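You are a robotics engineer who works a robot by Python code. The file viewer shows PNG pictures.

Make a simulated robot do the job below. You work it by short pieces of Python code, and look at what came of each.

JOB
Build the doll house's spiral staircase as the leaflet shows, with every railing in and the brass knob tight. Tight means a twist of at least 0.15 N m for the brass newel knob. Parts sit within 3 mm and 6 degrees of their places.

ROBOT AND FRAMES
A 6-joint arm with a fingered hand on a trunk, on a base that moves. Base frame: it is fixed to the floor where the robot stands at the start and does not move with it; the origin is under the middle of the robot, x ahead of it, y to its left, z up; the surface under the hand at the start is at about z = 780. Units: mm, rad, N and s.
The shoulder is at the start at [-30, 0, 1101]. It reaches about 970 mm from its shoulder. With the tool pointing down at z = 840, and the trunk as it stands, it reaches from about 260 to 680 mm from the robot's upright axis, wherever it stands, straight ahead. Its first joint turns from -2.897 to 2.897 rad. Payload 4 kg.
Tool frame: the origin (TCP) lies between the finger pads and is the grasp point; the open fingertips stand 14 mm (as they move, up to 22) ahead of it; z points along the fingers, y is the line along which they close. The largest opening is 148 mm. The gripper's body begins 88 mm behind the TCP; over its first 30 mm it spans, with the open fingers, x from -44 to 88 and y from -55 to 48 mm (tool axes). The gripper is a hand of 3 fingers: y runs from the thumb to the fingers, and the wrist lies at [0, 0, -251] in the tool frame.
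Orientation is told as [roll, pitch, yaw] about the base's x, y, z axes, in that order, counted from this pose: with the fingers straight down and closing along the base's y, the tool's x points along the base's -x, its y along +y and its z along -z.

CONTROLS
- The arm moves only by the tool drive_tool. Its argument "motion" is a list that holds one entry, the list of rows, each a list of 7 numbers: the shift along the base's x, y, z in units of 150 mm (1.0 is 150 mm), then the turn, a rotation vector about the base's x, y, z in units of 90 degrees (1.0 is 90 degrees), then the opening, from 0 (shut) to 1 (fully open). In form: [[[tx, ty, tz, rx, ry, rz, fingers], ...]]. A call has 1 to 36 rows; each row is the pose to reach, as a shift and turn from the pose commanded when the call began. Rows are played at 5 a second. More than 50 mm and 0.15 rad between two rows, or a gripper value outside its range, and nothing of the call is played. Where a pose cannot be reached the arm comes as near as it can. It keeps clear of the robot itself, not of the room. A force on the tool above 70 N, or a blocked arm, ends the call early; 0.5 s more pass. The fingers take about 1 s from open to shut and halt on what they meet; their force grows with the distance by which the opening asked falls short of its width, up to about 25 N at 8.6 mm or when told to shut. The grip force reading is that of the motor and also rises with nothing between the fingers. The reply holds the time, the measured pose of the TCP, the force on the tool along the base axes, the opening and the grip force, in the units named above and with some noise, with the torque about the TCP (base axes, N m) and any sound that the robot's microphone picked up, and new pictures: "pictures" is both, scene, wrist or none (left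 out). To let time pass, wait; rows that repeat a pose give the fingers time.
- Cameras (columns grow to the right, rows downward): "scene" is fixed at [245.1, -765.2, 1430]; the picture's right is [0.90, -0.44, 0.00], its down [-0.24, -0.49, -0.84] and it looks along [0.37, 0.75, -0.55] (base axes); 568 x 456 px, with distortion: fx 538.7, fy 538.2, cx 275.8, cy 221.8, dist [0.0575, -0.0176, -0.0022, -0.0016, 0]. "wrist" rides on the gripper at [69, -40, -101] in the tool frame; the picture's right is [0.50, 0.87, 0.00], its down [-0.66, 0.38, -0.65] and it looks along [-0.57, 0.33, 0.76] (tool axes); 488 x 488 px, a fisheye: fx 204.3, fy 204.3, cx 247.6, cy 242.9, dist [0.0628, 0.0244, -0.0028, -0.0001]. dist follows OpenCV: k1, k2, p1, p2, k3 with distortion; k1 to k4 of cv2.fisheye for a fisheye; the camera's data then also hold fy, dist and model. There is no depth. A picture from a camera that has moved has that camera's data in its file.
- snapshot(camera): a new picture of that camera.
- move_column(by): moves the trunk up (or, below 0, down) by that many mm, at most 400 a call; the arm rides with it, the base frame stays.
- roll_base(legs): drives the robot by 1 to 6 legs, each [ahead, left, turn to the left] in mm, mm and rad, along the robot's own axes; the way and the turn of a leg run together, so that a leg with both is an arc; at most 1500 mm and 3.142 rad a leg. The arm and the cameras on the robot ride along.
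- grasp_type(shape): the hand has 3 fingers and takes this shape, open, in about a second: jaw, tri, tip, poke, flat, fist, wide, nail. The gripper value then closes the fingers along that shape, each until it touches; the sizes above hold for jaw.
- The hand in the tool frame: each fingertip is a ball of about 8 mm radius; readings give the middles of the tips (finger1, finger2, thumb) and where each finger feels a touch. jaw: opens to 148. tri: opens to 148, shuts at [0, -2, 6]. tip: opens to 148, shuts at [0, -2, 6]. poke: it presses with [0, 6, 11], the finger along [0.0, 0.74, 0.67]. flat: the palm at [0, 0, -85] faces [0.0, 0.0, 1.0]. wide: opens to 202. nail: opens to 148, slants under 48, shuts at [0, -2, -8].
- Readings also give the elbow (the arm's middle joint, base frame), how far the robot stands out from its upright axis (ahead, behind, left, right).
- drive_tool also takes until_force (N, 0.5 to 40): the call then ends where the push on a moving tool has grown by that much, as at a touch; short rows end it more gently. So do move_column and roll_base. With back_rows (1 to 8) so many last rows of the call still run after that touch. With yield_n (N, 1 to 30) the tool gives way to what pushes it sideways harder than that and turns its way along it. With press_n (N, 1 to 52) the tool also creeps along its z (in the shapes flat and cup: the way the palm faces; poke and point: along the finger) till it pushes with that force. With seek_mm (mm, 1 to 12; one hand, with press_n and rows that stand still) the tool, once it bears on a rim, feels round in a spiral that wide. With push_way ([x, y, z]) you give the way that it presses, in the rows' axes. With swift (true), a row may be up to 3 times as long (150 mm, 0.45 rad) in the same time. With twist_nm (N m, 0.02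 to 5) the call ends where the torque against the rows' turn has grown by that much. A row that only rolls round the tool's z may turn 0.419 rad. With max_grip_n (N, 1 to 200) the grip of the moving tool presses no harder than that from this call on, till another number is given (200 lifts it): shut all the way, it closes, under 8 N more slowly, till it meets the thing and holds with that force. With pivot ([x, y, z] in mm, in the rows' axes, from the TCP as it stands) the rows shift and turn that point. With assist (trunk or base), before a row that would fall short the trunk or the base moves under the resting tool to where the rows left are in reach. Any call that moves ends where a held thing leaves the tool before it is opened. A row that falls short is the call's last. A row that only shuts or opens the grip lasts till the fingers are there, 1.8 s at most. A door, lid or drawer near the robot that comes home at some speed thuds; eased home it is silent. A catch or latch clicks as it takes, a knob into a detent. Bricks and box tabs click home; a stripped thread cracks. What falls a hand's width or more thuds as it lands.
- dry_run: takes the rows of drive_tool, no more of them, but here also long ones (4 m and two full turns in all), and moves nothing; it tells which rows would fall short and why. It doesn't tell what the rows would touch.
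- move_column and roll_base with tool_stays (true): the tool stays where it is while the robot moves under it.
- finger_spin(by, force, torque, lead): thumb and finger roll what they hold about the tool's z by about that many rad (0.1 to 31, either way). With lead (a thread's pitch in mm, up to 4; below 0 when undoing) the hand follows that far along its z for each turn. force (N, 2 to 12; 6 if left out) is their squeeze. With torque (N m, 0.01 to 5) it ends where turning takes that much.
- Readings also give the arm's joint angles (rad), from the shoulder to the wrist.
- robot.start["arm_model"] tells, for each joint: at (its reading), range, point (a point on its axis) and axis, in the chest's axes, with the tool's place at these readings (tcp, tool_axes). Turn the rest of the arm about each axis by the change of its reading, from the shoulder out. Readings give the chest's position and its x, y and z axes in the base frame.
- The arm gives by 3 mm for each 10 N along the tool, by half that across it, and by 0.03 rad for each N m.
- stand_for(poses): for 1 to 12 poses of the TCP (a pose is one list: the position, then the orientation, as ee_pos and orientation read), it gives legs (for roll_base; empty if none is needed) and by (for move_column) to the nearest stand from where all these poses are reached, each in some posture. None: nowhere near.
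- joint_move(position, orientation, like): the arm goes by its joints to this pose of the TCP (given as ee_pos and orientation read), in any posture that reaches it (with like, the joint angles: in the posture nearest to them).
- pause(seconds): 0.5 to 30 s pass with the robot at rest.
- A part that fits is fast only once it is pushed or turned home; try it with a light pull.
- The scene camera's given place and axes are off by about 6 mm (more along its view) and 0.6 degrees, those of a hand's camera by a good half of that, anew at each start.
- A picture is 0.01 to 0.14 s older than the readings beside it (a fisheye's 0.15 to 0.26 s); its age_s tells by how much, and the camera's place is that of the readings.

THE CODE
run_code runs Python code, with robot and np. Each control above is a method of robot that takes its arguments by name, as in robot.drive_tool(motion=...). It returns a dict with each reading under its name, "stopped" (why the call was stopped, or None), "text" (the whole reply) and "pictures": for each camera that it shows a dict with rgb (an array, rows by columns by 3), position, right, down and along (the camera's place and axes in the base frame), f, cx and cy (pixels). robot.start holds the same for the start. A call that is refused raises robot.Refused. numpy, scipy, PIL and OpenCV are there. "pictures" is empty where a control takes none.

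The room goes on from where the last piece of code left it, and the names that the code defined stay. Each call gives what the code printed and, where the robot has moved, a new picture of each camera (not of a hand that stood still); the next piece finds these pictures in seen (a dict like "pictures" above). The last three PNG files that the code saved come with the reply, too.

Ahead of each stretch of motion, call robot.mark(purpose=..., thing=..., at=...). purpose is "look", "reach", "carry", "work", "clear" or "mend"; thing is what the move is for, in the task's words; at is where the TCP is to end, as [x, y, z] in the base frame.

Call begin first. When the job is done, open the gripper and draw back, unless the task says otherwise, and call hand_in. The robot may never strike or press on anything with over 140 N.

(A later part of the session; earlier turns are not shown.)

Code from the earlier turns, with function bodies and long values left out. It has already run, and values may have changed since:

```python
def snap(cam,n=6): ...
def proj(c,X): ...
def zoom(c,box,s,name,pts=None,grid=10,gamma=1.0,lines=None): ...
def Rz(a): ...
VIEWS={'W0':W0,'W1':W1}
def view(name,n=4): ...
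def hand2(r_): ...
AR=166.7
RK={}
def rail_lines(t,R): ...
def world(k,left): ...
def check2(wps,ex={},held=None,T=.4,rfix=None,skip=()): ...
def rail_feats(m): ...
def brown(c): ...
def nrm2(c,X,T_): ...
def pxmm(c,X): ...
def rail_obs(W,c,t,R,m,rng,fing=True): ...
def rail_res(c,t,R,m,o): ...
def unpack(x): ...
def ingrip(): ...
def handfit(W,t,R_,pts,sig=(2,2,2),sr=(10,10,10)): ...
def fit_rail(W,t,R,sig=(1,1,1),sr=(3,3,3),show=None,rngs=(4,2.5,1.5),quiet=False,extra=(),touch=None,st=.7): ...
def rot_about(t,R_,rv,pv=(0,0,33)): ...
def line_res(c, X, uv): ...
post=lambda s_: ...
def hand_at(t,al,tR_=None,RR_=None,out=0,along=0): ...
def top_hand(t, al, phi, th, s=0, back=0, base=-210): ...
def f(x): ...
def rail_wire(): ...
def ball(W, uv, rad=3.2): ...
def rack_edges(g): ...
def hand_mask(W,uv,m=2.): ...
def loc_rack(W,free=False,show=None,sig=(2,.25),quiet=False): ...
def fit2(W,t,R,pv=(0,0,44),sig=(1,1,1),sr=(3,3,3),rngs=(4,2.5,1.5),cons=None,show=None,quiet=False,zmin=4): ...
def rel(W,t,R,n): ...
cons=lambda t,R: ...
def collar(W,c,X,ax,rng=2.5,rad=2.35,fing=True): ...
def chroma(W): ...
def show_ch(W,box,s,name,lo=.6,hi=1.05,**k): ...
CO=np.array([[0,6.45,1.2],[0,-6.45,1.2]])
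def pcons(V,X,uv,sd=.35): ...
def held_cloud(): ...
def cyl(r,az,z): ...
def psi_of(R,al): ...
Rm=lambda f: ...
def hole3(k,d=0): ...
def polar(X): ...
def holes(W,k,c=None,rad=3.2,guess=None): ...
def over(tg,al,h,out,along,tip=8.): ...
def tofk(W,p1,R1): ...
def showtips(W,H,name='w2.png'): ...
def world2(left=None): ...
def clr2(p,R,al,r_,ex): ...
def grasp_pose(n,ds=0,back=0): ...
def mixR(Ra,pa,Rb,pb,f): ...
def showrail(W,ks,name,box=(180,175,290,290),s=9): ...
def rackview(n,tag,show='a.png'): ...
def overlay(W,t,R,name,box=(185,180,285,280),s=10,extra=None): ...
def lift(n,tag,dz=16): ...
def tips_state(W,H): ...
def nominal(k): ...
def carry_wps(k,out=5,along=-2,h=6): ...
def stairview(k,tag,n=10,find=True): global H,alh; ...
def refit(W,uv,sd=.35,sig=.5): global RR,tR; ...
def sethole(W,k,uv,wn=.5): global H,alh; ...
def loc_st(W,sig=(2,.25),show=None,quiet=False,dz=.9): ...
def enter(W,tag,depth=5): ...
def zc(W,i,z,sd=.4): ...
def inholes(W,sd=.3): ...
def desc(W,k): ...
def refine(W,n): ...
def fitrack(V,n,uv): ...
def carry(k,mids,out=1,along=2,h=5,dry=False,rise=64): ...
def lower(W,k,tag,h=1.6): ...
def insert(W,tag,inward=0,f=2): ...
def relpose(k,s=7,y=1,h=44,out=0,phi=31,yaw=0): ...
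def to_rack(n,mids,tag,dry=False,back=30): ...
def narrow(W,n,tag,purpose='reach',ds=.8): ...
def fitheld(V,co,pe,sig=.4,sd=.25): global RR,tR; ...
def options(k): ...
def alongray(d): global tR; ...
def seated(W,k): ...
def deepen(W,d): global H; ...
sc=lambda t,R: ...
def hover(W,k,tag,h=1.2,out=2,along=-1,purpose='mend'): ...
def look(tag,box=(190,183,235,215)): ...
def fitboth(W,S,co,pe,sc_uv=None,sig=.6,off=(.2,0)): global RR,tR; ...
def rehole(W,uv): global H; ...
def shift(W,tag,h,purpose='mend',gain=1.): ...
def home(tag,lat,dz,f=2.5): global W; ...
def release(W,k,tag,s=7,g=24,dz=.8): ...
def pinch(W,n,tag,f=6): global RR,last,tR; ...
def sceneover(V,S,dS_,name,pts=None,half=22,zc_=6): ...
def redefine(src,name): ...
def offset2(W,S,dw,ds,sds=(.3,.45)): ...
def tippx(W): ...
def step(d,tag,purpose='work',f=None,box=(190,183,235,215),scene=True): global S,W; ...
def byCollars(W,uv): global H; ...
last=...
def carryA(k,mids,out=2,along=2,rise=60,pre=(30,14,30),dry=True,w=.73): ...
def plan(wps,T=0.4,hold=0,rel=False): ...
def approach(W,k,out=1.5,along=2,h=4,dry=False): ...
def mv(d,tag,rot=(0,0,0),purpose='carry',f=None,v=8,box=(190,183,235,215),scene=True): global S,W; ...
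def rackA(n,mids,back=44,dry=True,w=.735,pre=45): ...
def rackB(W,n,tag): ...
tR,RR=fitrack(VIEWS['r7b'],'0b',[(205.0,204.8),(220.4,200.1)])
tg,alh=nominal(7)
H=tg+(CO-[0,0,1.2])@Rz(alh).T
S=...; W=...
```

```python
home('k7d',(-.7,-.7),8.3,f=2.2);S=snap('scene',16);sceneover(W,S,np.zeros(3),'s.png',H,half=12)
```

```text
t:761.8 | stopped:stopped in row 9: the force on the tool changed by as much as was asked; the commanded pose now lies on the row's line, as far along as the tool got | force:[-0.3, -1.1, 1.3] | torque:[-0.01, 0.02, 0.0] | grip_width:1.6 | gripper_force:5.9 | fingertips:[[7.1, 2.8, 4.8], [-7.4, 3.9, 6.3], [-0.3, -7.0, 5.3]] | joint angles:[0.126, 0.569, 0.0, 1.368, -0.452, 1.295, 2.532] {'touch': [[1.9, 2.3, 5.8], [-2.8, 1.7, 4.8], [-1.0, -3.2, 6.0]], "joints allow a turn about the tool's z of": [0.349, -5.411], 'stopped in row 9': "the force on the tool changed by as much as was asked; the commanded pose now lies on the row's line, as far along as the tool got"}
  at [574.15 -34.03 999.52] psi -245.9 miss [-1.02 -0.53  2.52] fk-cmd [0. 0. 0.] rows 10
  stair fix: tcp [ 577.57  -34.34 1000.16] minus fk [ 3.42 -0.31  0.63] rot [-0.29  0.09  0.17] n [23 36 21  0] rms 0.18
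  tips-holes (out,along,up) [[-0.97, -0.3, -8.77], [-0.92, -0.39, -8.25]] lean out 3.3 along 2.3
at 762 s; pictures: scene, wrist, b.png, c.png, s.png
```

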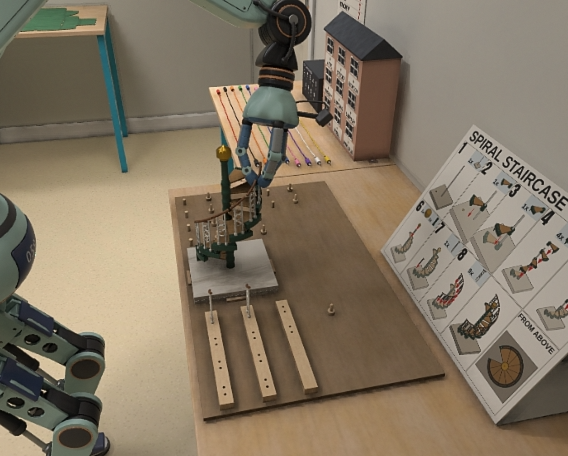

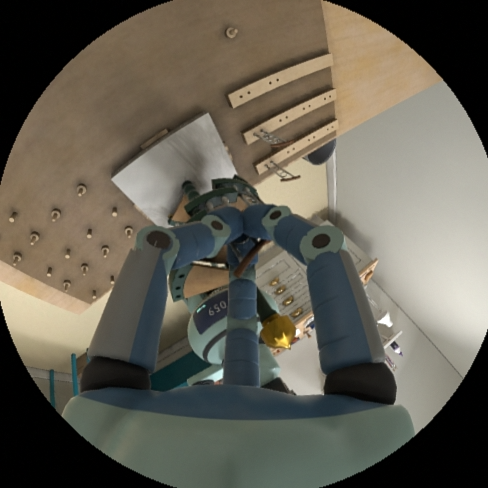

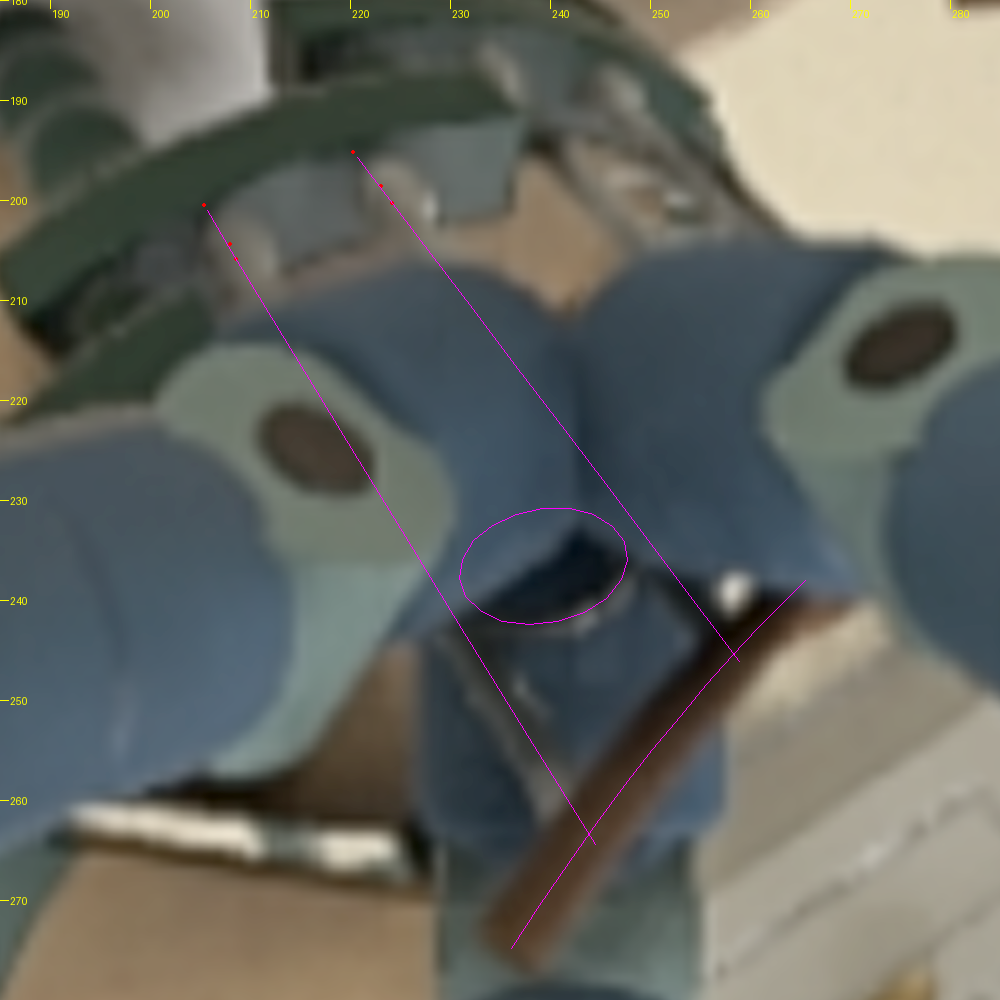

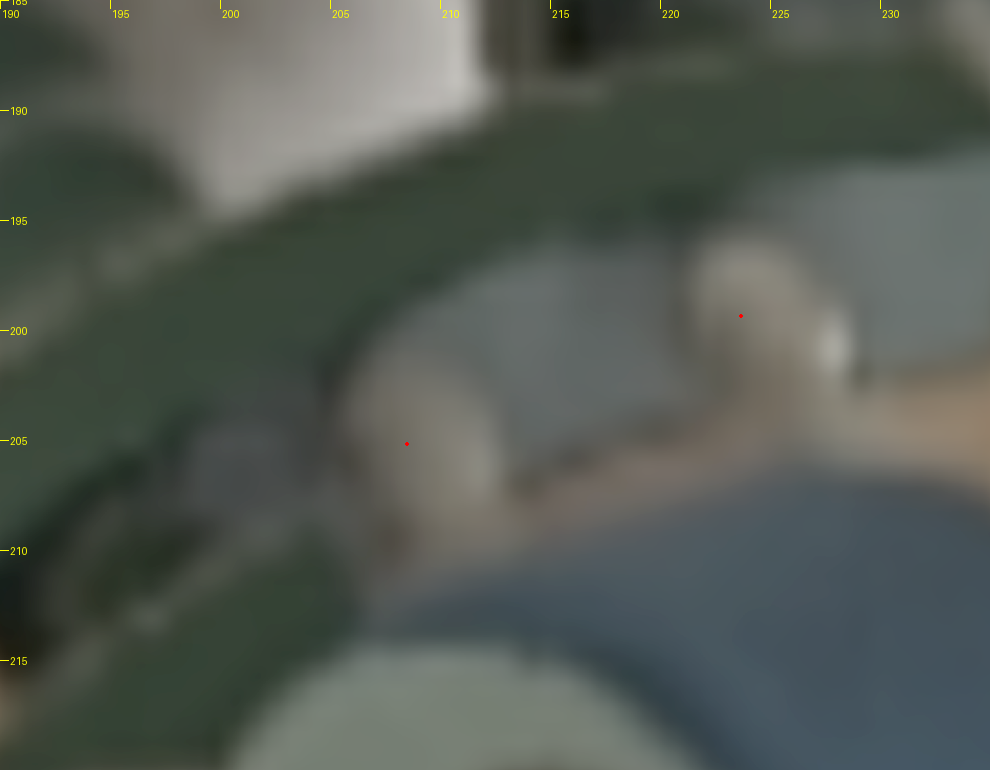

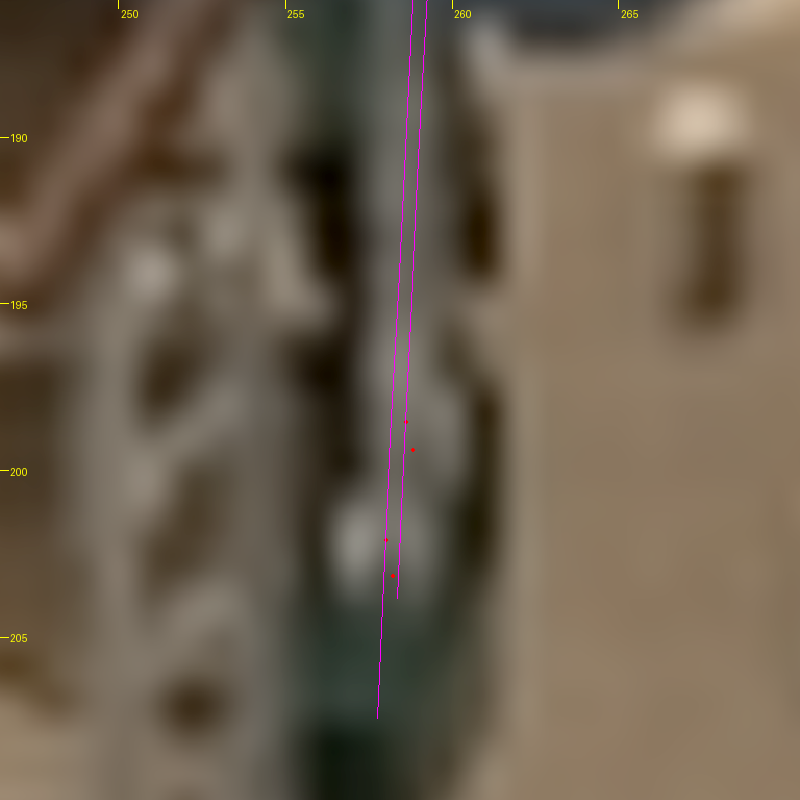

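```python
byCollars(W,[(208.9,205.2),(224.3,199.6)]);seated(W,7);W=release(W,7,'k7f')
```

```text
seat shift [-0.3  -0.38  0.  ]
  pinch [ 6.72 -0.68 44.43] axis [ 7.01 27.25] psi-al -216.6008490186099
[{'sknob': (8.3, 29), 'R6': (7.8, 1), 'R7': (3.6, 19)}, {'sknob': (6.5, 28), 'R6': (5.2, 1), 'R7': (4.5, 1)}]
  at [573.77 -33.91 999.61] psi -245.9 miss [-0.62  0.26 -0.72] fk-cmd [-0.62  0.26 -0.72] rows 9
  stair fix: tcp [ 578.24  -34.64 1000.6 ] minus fk [ 4.46 -0.73  0.99] rot [-0.21  0.05  0.18] n [23 36 21  0] rms 0.19
  pinch [ 7.43 -0.62 44.88] axis [ 7.21 27.31] psi-al -216.55615342345715
at 764 s; pictures: scene, wrist, a.png
```

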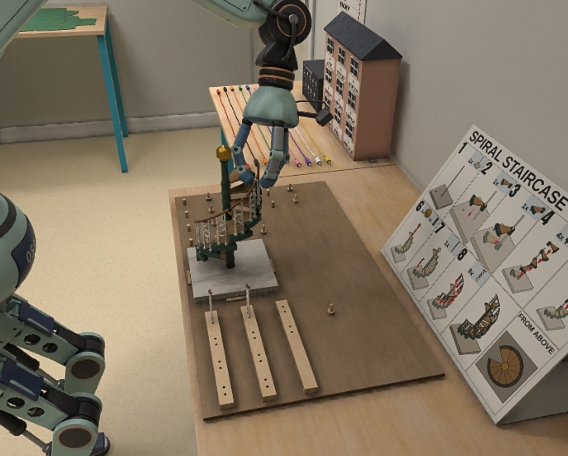

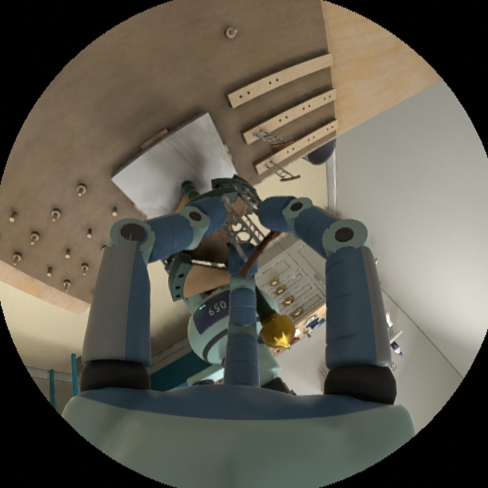

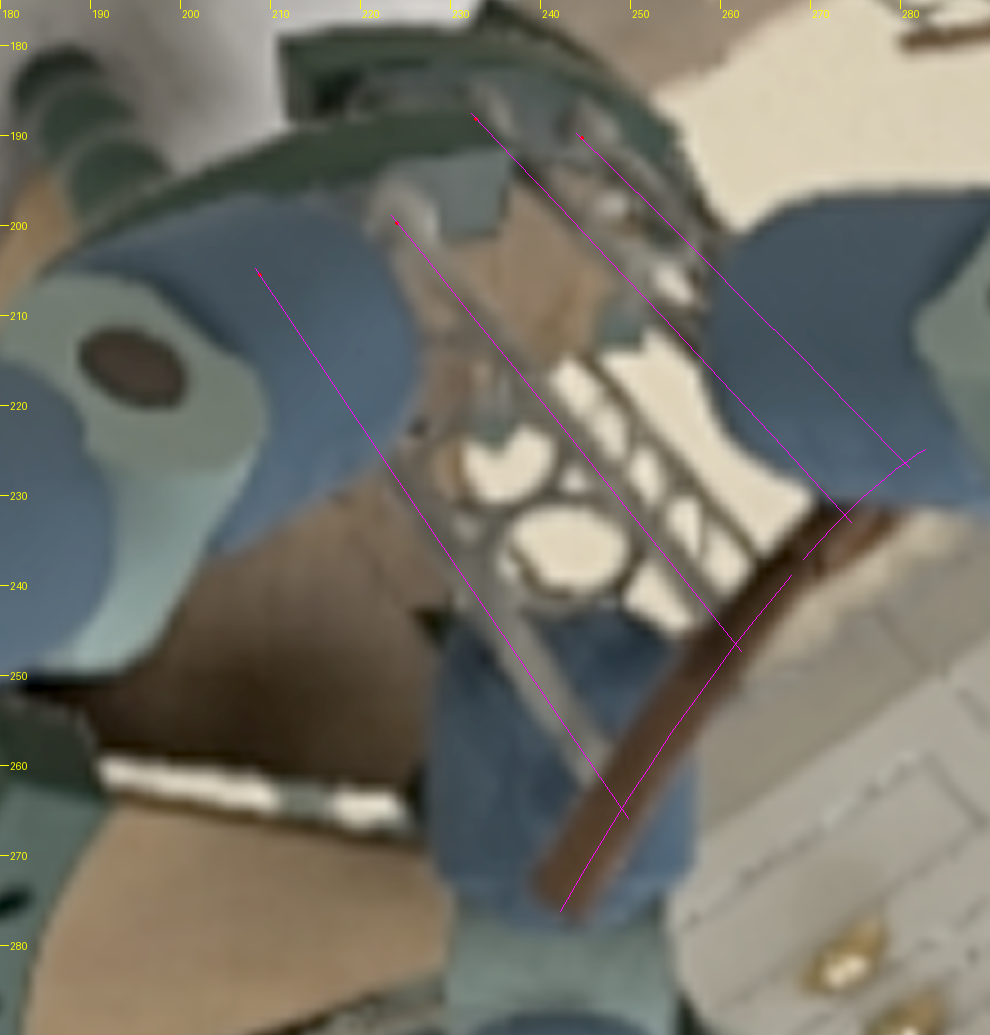

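```python
rackA('1a',[((615,-45,1065),.1,200),((590,-140,1045),.42,200),((520,-175,985),.8,200)],w=.76)
```

```text
[ 582.12  -15.36 1038.24] [ 492.54 -158.18  889.84] -245.90026248310505 -43.300000000000004
rows 31 {'sleeve': (10.3, 0.0, 24), 'sknob': (6.3, 0.0, 28), 'R6': (5.0, 0.0, 1), 'R7': (4.0, 0.3, 1)} J5 -0.49..0.67 J6min 0.52 J7 -1.99..2.53 J4min 1.11 err 0.0 maxdq 0.29
not run 32 every row is in reach
fingertips at the last pose, as now bent (base frame): [[490.0, -138.0, 893.0], [515.0, -159.0, 884.0], [483.0, -167.0, 876.0]]
at 764 s; pictures: scene, wrist
```

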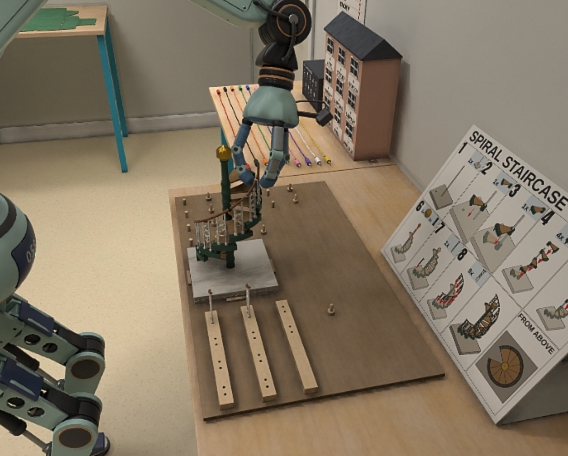

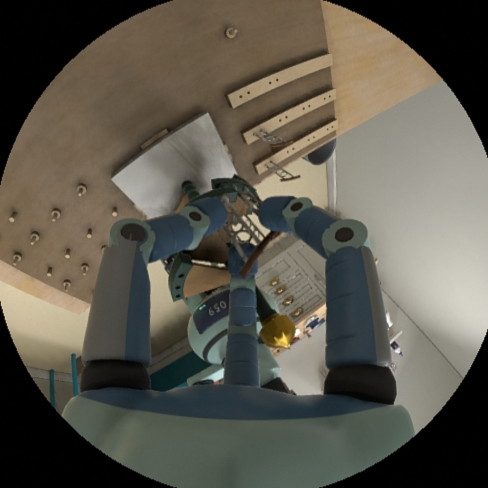

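```python
W=rackA('1a',[((615,-45,1065),.1,200),((590,-140,1045),.42,200),((520,-175,985),.8,200)],w=.76,dry=False)
if W: zoom(W,(150,120,320,290),6,'a.png',gamma=.75,lines=[proj(W['cw'],l) for l in rail_lines(RK['1a'],Rz(AR))],pts=proj(W['cw'],RK['1a']+CO@Rz(AR).T))
```

```text
[ 582.12  -15.36 1038.24] [ 492.54 -158.18  889.84] -245.90026248310505 -43.300000000000004
rows 31 {'sleeve': (10.3, 0.0, 24), 'sknob': (6.3, 0.0, 28), 'R6': (5.0, 0.0, 1), 'R7': (4.0, 0.3, 1)} J5 -0.49..0.67 J6min 0.52 J7 -1.99..2.53 J4min 1.11 err 0.0 maxdq 0.29
  at [ 492.15 -157.52  890.2 ] psi -43.1 miss [-0.38  0.66  0.37] fk-cmd [-1.01  0.91 -0.35] rows 32
  rack fix: tcp [ 493.48 -158.93  890.84] minus fk [ 1.32 -1.41  0.64] rot [ 0.25  0.47 -0.23] n 109 rms 0.11 []
at 771 s; pictures: scene, wrist, a.png
```

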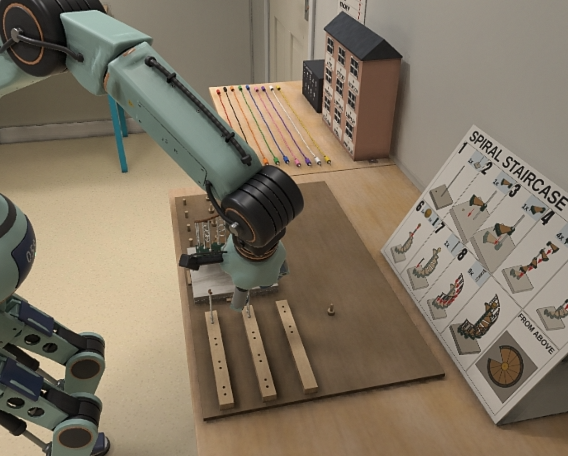

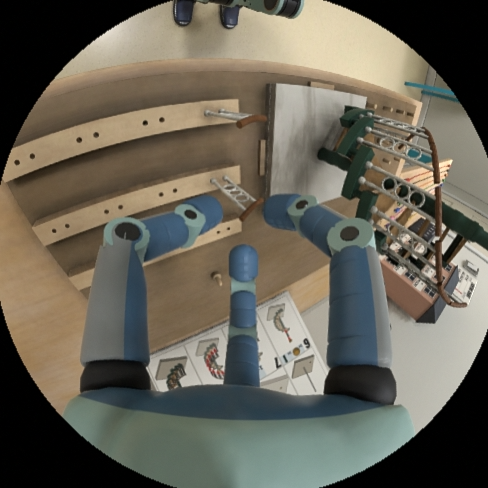

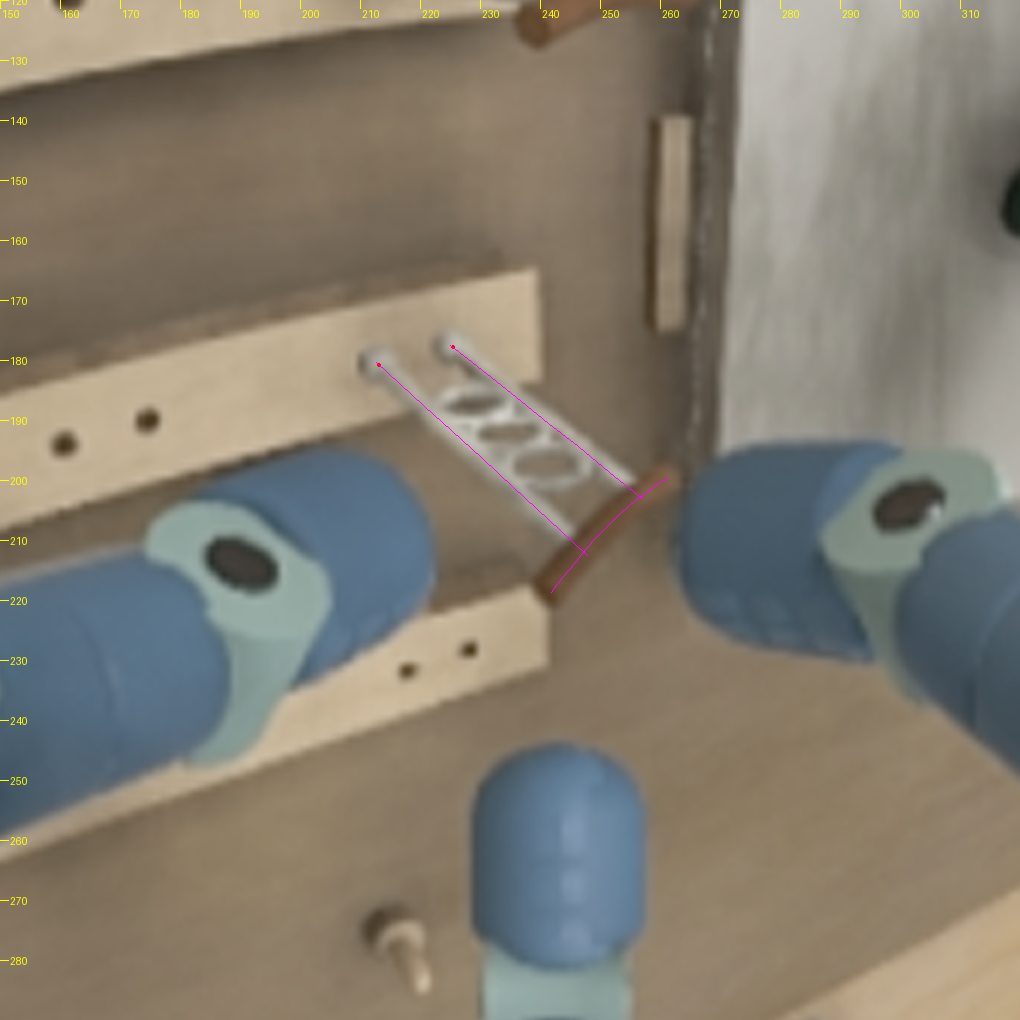

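```python
refine(W,'1a');W=rackB(W,'1a','r8a')
```

```text
rack offset (array([ 0.51,  0.03, -0.  ]), array([-0.31, -0.07, -0.05]))
rows 6 {'Rk1a': (8.0, 5.0, 1)} J5 0.48..0.50 J6min 1.31 J7 -2.02..-1.99 J4min 1.12 err 0.0 maxdq 0.03
  at [ 496.27 -136.5   850.02] psi -42.7 miss [-0.06 -0.79 -0.58] fk-cmd [-1.07  0.12 -0.93] rows 8
  rack fix: tcp [ 497.72 -137.52  848.93] minus fk [ 1.45 -1.02 -1.09] rot [ 0.07 -0.04  0.05] n 79 rms 0.16 []
  pinch [ 4.45 -0.16 44.17] axis [-0.31 28.68]
at 773 s; pictures: scene, wrist, a.png
```

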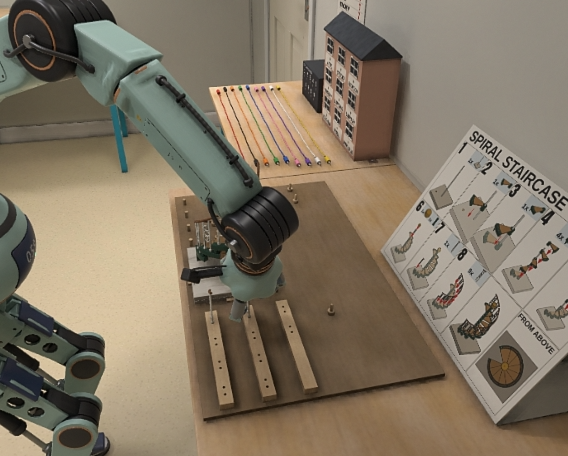

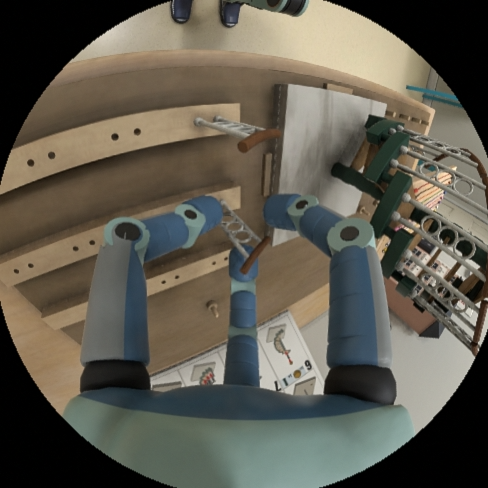

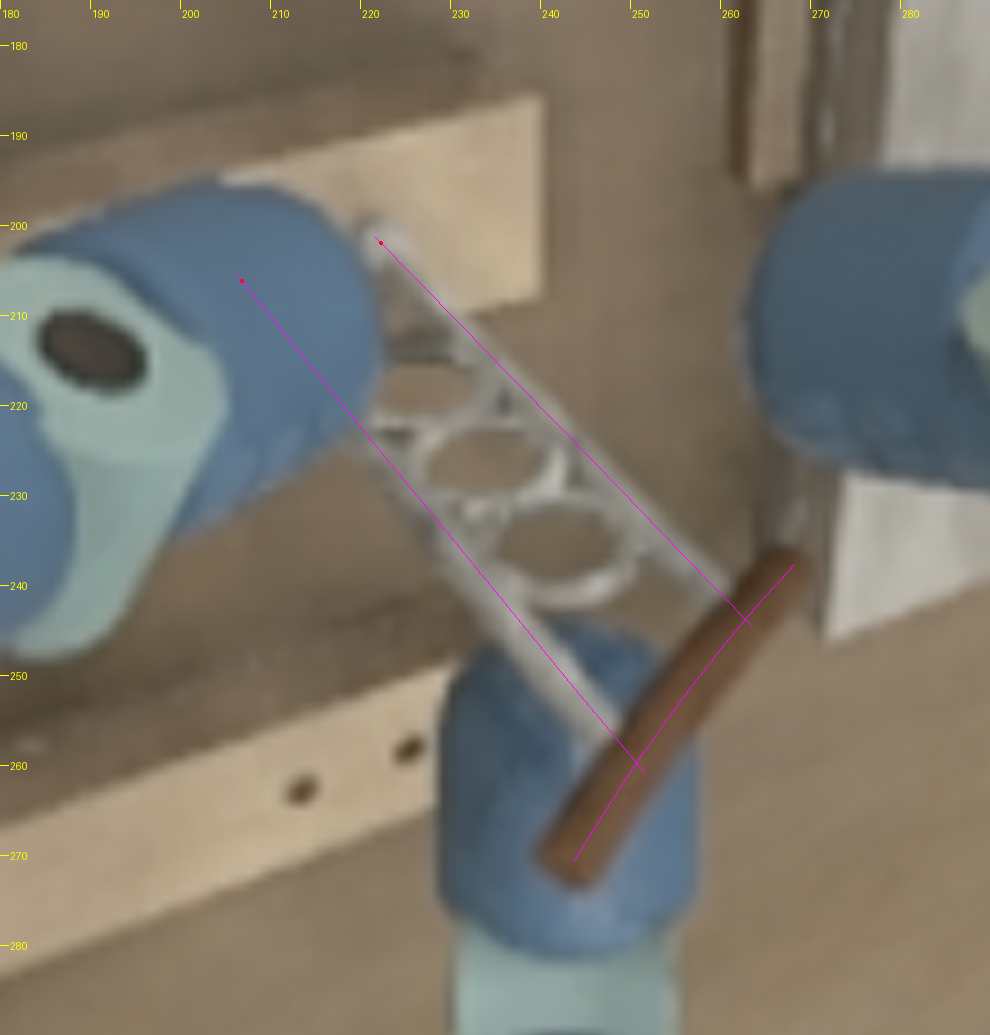

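```python
refine(W,'1a');V=pinch(W,'1a','r8');zoom(V,(185,180,285,280),10,'c.png',gamma=.75)
```

```text
rack offset (array([ 0.08,  0.42, -0.  ]), array([-0.11, -0.17, -0.04]))
t:775.0 | force:[0.2, 0.4, 0.2] | torque:[-0.01, -0.01, -0.03] | grip_width:4.4 | gripper_force:5.9 | fingertips:[[6.2, 3.2, 3.7], [-8.3, 3.4, 6.4], [0.2, -8.6, 5.6]] | joint angles:[0.714, 0.934, 0.0, 1.196, 0.496, 1.312, -2.016] {'mean force': [-0.29, -0.13, 0.1], 'touch': [[1.9, 3.2, 4.3], [-3.5, 2.2, 6.6], [-3.5, -4.3, 4.5]], "joints allow a turn about the tool's z of": [4.887, -0.873]}
  rack fix: tcp [ 499.48 -137.35  851.45] minus fk [ 0.97 -1.5  -0.39] rot [ 0.16 -0.01  0.1 ] n 83 rms 0.11 []
  pinch [ 2.68 -1.14 46.69]
fit d [-1.94  0.77  0.98 -1.02 -2.45  2.6 ] sd [0.77 0.33 0.84 0.4  0.99 1.31] foot sd [0.27 0.2  0.81] n 13 [False  True] 6 cost 6.9 w 2.05
(array([-0.04,  0.02,  1.03]), array([-1.02, -2.45,  2.6 ]))
  tips [[8.3, -7.3, 48.4], [-4.4, -1.9, 43.2], [9.1, 3.3, 40.3]] touch [[4.6, -5.5, 47.0], [0.3, -3.4, 43.5], [3.8, 2.4, 42.4]]
  foot [ 501.2  -135.58  802.7 ] yaw 169.3 lean out -2.6 along 1.1
at 775 s; pictures: scene, wrist, a.png, c.png
```

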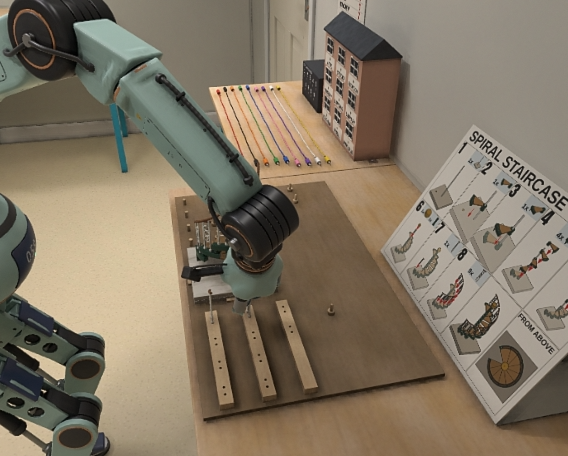

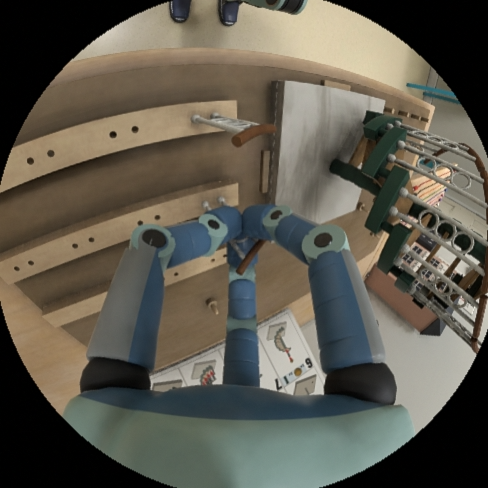

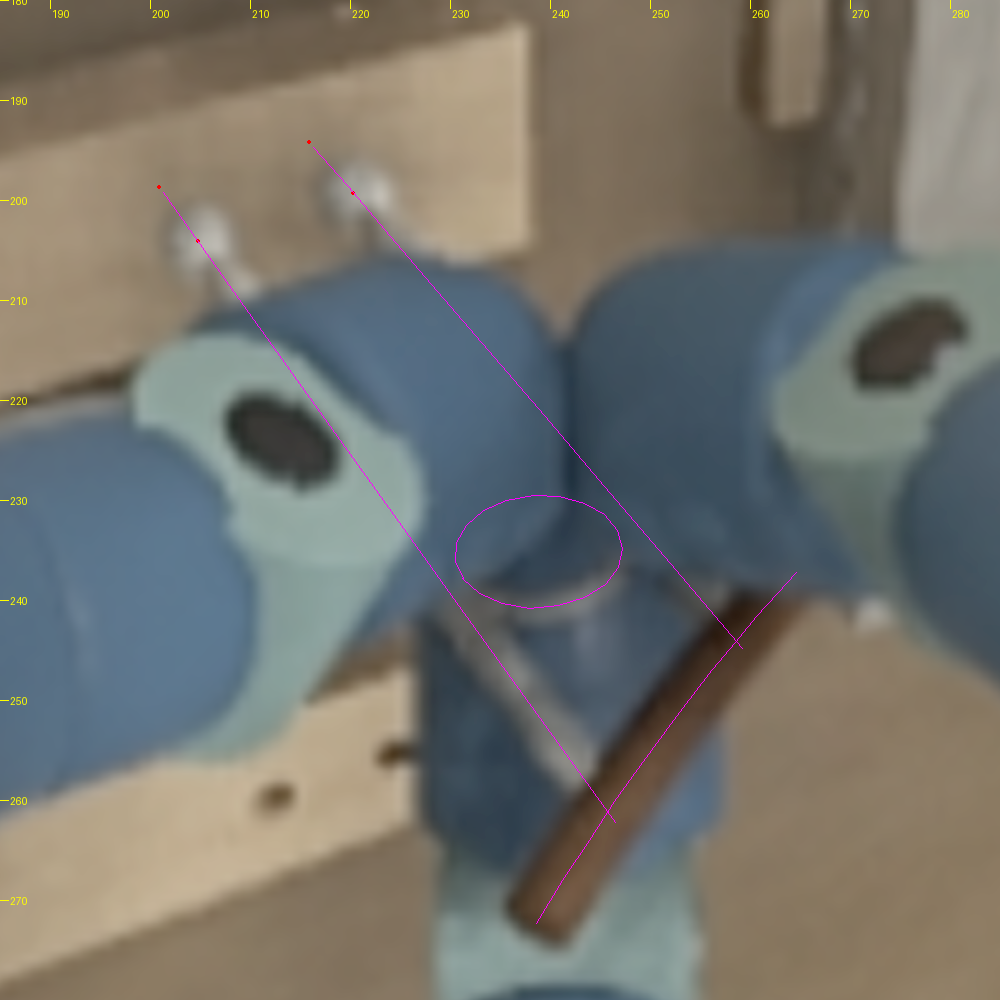

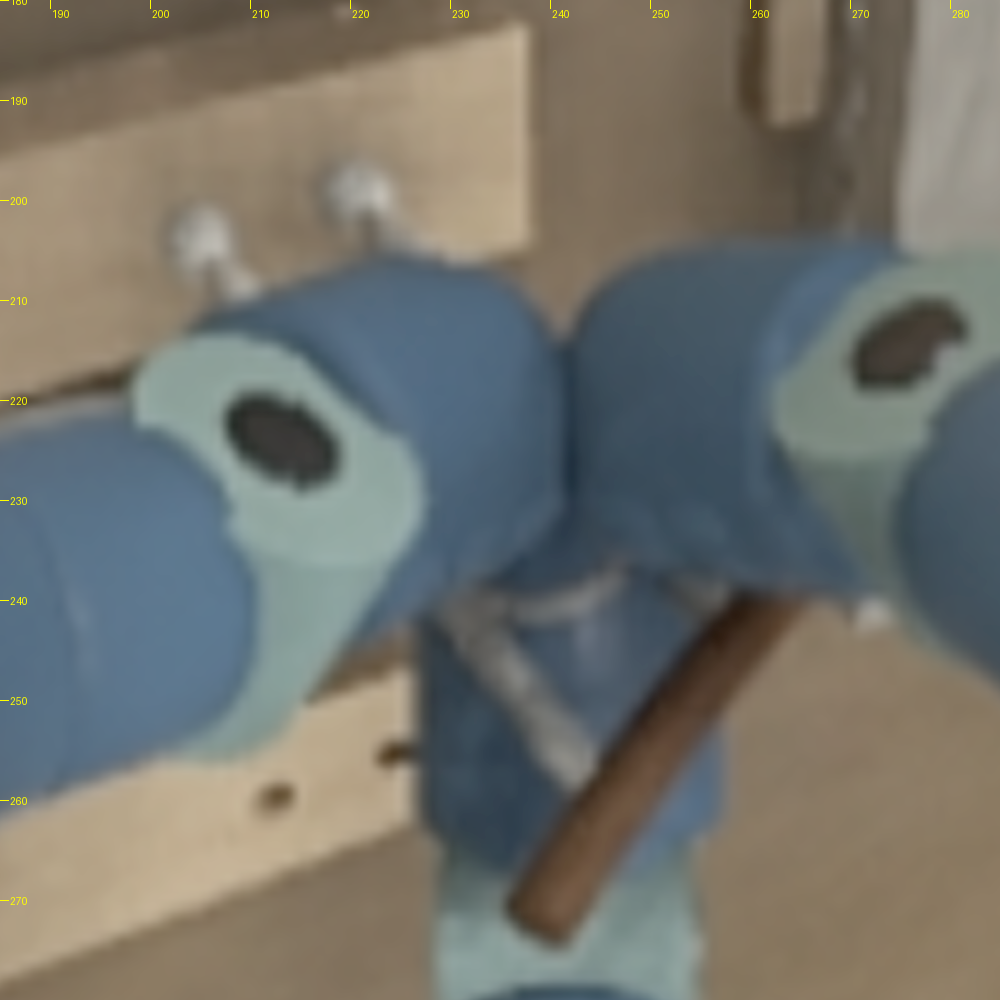

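```python
tR,RR=fitrack(VIEWS['r8b'],'1a',[(205.3,204.2),(220.9,199.3)])
V=lift('1a','r8');print(last['touch'],last['grip_width']);zoom(V,(190,183,235,215),22,'c.png',gamma=.75,grid=5)
```

```text
fit d [-1.55  0.87  1.35 -1.28 -2.02  3.67] sd [0.55 0.24 0.56 0.25 0.55 0.98] foot sd [0.29 0.17 0.54] n 12 [False  True] 6 cost 5.6 w 2.04
(array([ 0.03, -0.07,  1.39]), array([-1.28, -2.02,  3.67]))
t:776.5 | force:[-0.1, -0.6, 0.0] | torque:[0.03, -0.02, -0.02] | grip_width:4.1 | gripper_force:6.3 | fingertips:[[7.0, 3.4, 5.6], [-8.3, 3.4, 6.4], [0.2, -8.6, 5.6]] | joint angles:[0.716, 0.909, 0.0, 1.194, 0.492, 1.337, -2.005] {'mean force': [-0.33, -0.1, 0.1], 'touch': [[1.7, 2.9, 3.7], [-3.8, 0.9, 4.4], [-3.0, -3.8, 4.5]], "joints allow a turn about the tool's z of": [4.887, -0.873]}
  at [ 499.32 -136.35  868.45] psi -43.2 miss [ 0.82 -0.5   0.61] fk-cmd [0. 0. 0.] rows 7
  rack fix: tcp [ 500.17 -138.06  868.17] minus fk [ 0.85 -1.71 -0.28] rot [0.13 0.1  0.08] n 90 rms 0.12 []
[[1.7, 2.9, 3.7], [-3.8, 0.9, 4.4], [-3.0, -3.8, 4.5]] 4.1
at 777 s; pictures: scene, wrist, b.png, c.png
```

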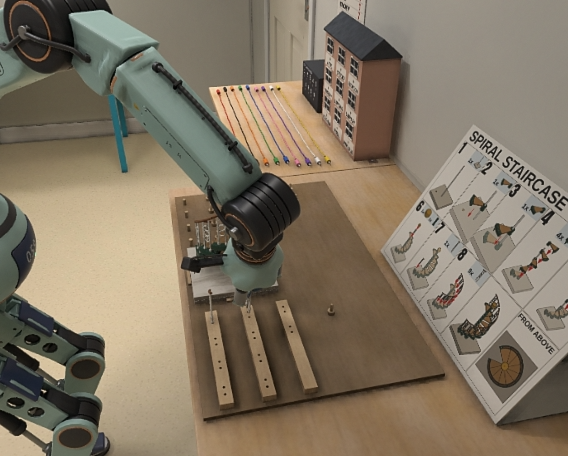

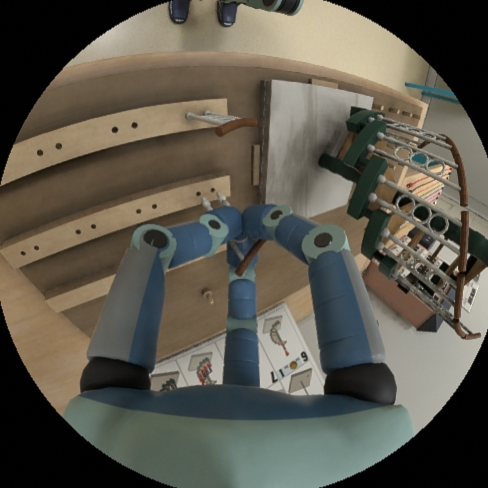

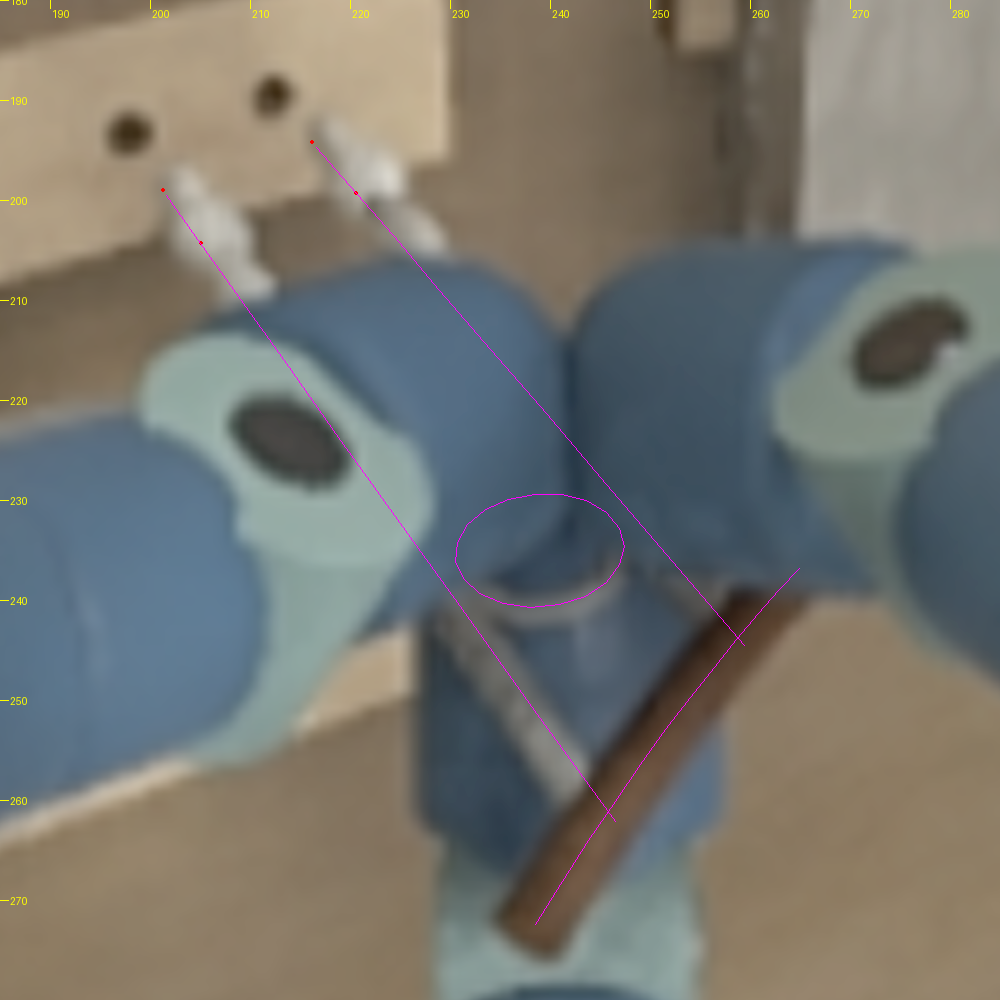

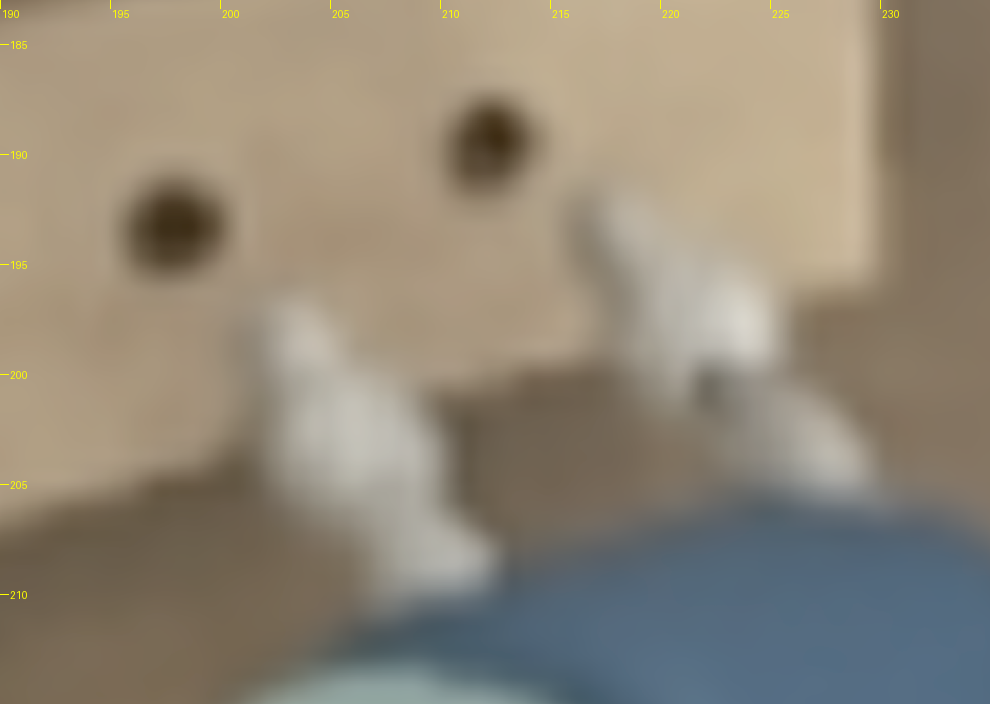

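```python
fitheld(V,[(206.1,203.0),(221.6,197.6)],[(203.0,198.2),(217.8,193.0)],sig=.5);ingrip();print(tR)
options(8);OFFS=np.array([3.6,-.7,.8])
wps=carryA(8,[((535,-165,1000),.25,200),((600,-130,1045),.58,200),((632,-55,1068),.86,200)],w=.76,rise=55,out=2,along=2)
```

```text
fit d [-0.04  0.09  0.1  -1.56 -0.88  3.92] sd [0.36 0.14 0.31 0.13 0.27 0.8 ] foot sd [0.26 0.14 0.31] n 13 [False  True] 6 cost 11.0 w 2.02
  tips [[7.6, -9.7, 46.2], [-4.9, -1.6, 42.7], [8.9, 2.5, 39.9]] touch [[3.8, -5.5, 46.7], [0.4, -1.4, 44.2], [3.7, 1.4, 42.3]]
  foot [ 501.5  -134.79  819.85] yaw 174.4 lean out -2.9 along 3.2
[-12.93 -18.65  43.06]
-1 0 {'sknob': (7.3, 28), 'R7': (-2.0, 1)} -576.9 [ 5.27 26.68] [-0.56  1.02  2.26]
1 0 {'R7': (-0.1, 1)} -576.4 [ 7.05 26.68] [-0.55  1.06  2.24]
1 2 {'R7': (0.8, 1)} -576.5 [ 7.04 28.66] [-0.6   1.06  2.28]
3 2 {'R7': (2.6, 1)} -576.0 [ 8.79 28.66] [-0.59  1.11  2.26]
end [ 612.57    9.72 1061.87] -43.189506157980844 -218.2469085777299
rows 27 {} J5 -0.56..0.69 J6min 0.51 J7 -2.00..2.22 J4min 1.19 err 0.0 maxdq 0.33
29
every row is in reach
fingertips at the last pose, as now bent (base frame): [[617.0, 1.0, 1060.0], [604.0, 9.0, 1057.0], [618.0, 12.0, 1053.0]]
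at 777 s; pictures: scene, wrist
```

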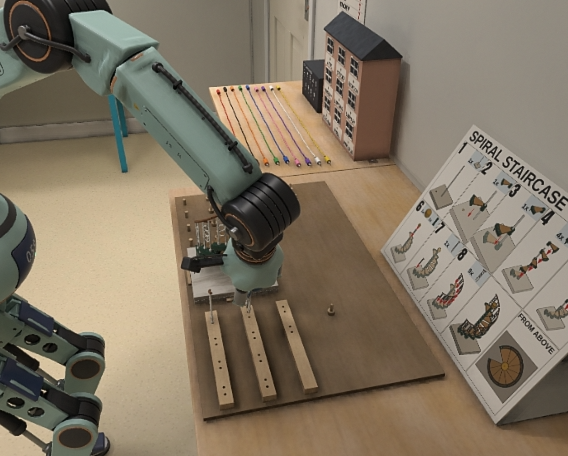

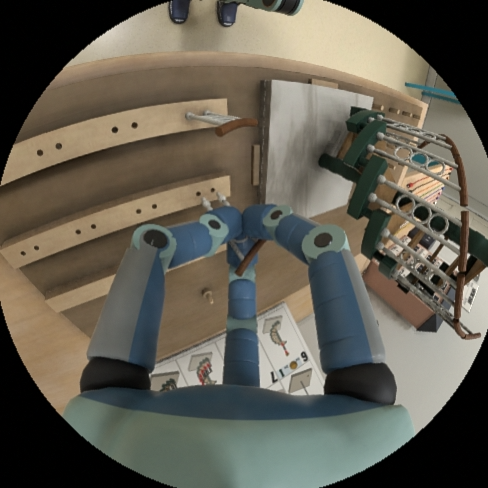

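```python
wps=carryA(8,[((535,-165,1000),.25,200),((600,-130,1045),.58,200),((632,-55,1068),.86,200)],w=.74,rise=55,out=3,along=2,dry=False)
def preview(k):
    global W,S,H,alh
    W=view(f'k{k}p',10);loc_st(W);tg,alh=nominal(k);H=tg+(CO-[0,0,1.2])@Rz(alh).T
    overlay(W,tR,RR,'b.png',extra=proj(W['cw'],hole3(k)));zoom(W,(190,183,235,215),22,'c.png',gamma=.7,grid=5);S=snap('scene',16);sceneover(W,S,np.zeros(3),'s.png',half=16)
preview(8)
```

```text
end [ 613.57    9.69 1061.74] -43.189506157980844 -217.98978941545394
rows 28 {} J5 -0.56..0.69 J6min 0.51 J7 -2.00..2.21 J4min 1.19 err 0.0 maxdq 0.32
30
t:782.6 | force:[-0.3, 0.1, 0.5] | torque:[0.02, 0.0, -0.02] | grip_width:2.8 | gripper_force:5.7 | fingertips:[[7.4, 5.7, 5.1], [-7.8, 5.0, 6.1], [-0.5, -7.3, 4.4]] | joint angles:[-0.007, 0.445, 0.0, 1.408, -0.555, 1.26, 2.211] {'mean force': [-0.41, 0.01, 0.09], 'touch': [[1.7, 3.6, 4.4], [-3.4, 1.9, 5.5], [-2.3, -3.3, 5.3]], "joints allow a turn about the tool's z of": [0.698, -5.061]}
  at [ 613.34   10.42 1062.12] psi -218.3 miss [-0.23  0.73  0.38] fk-cmd [-0.23  0.73  0.38] rows 30
  stair fix: tcp [ 616.74   10.   1063.07] minus fk [ 3.4  -0.41  0.95] rot [-0.23 -0.04  0.01] n [18 36 36  0] rms 0.13
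at 783 s; pictures: scene, wrist, b.png, c.png, s.png
```

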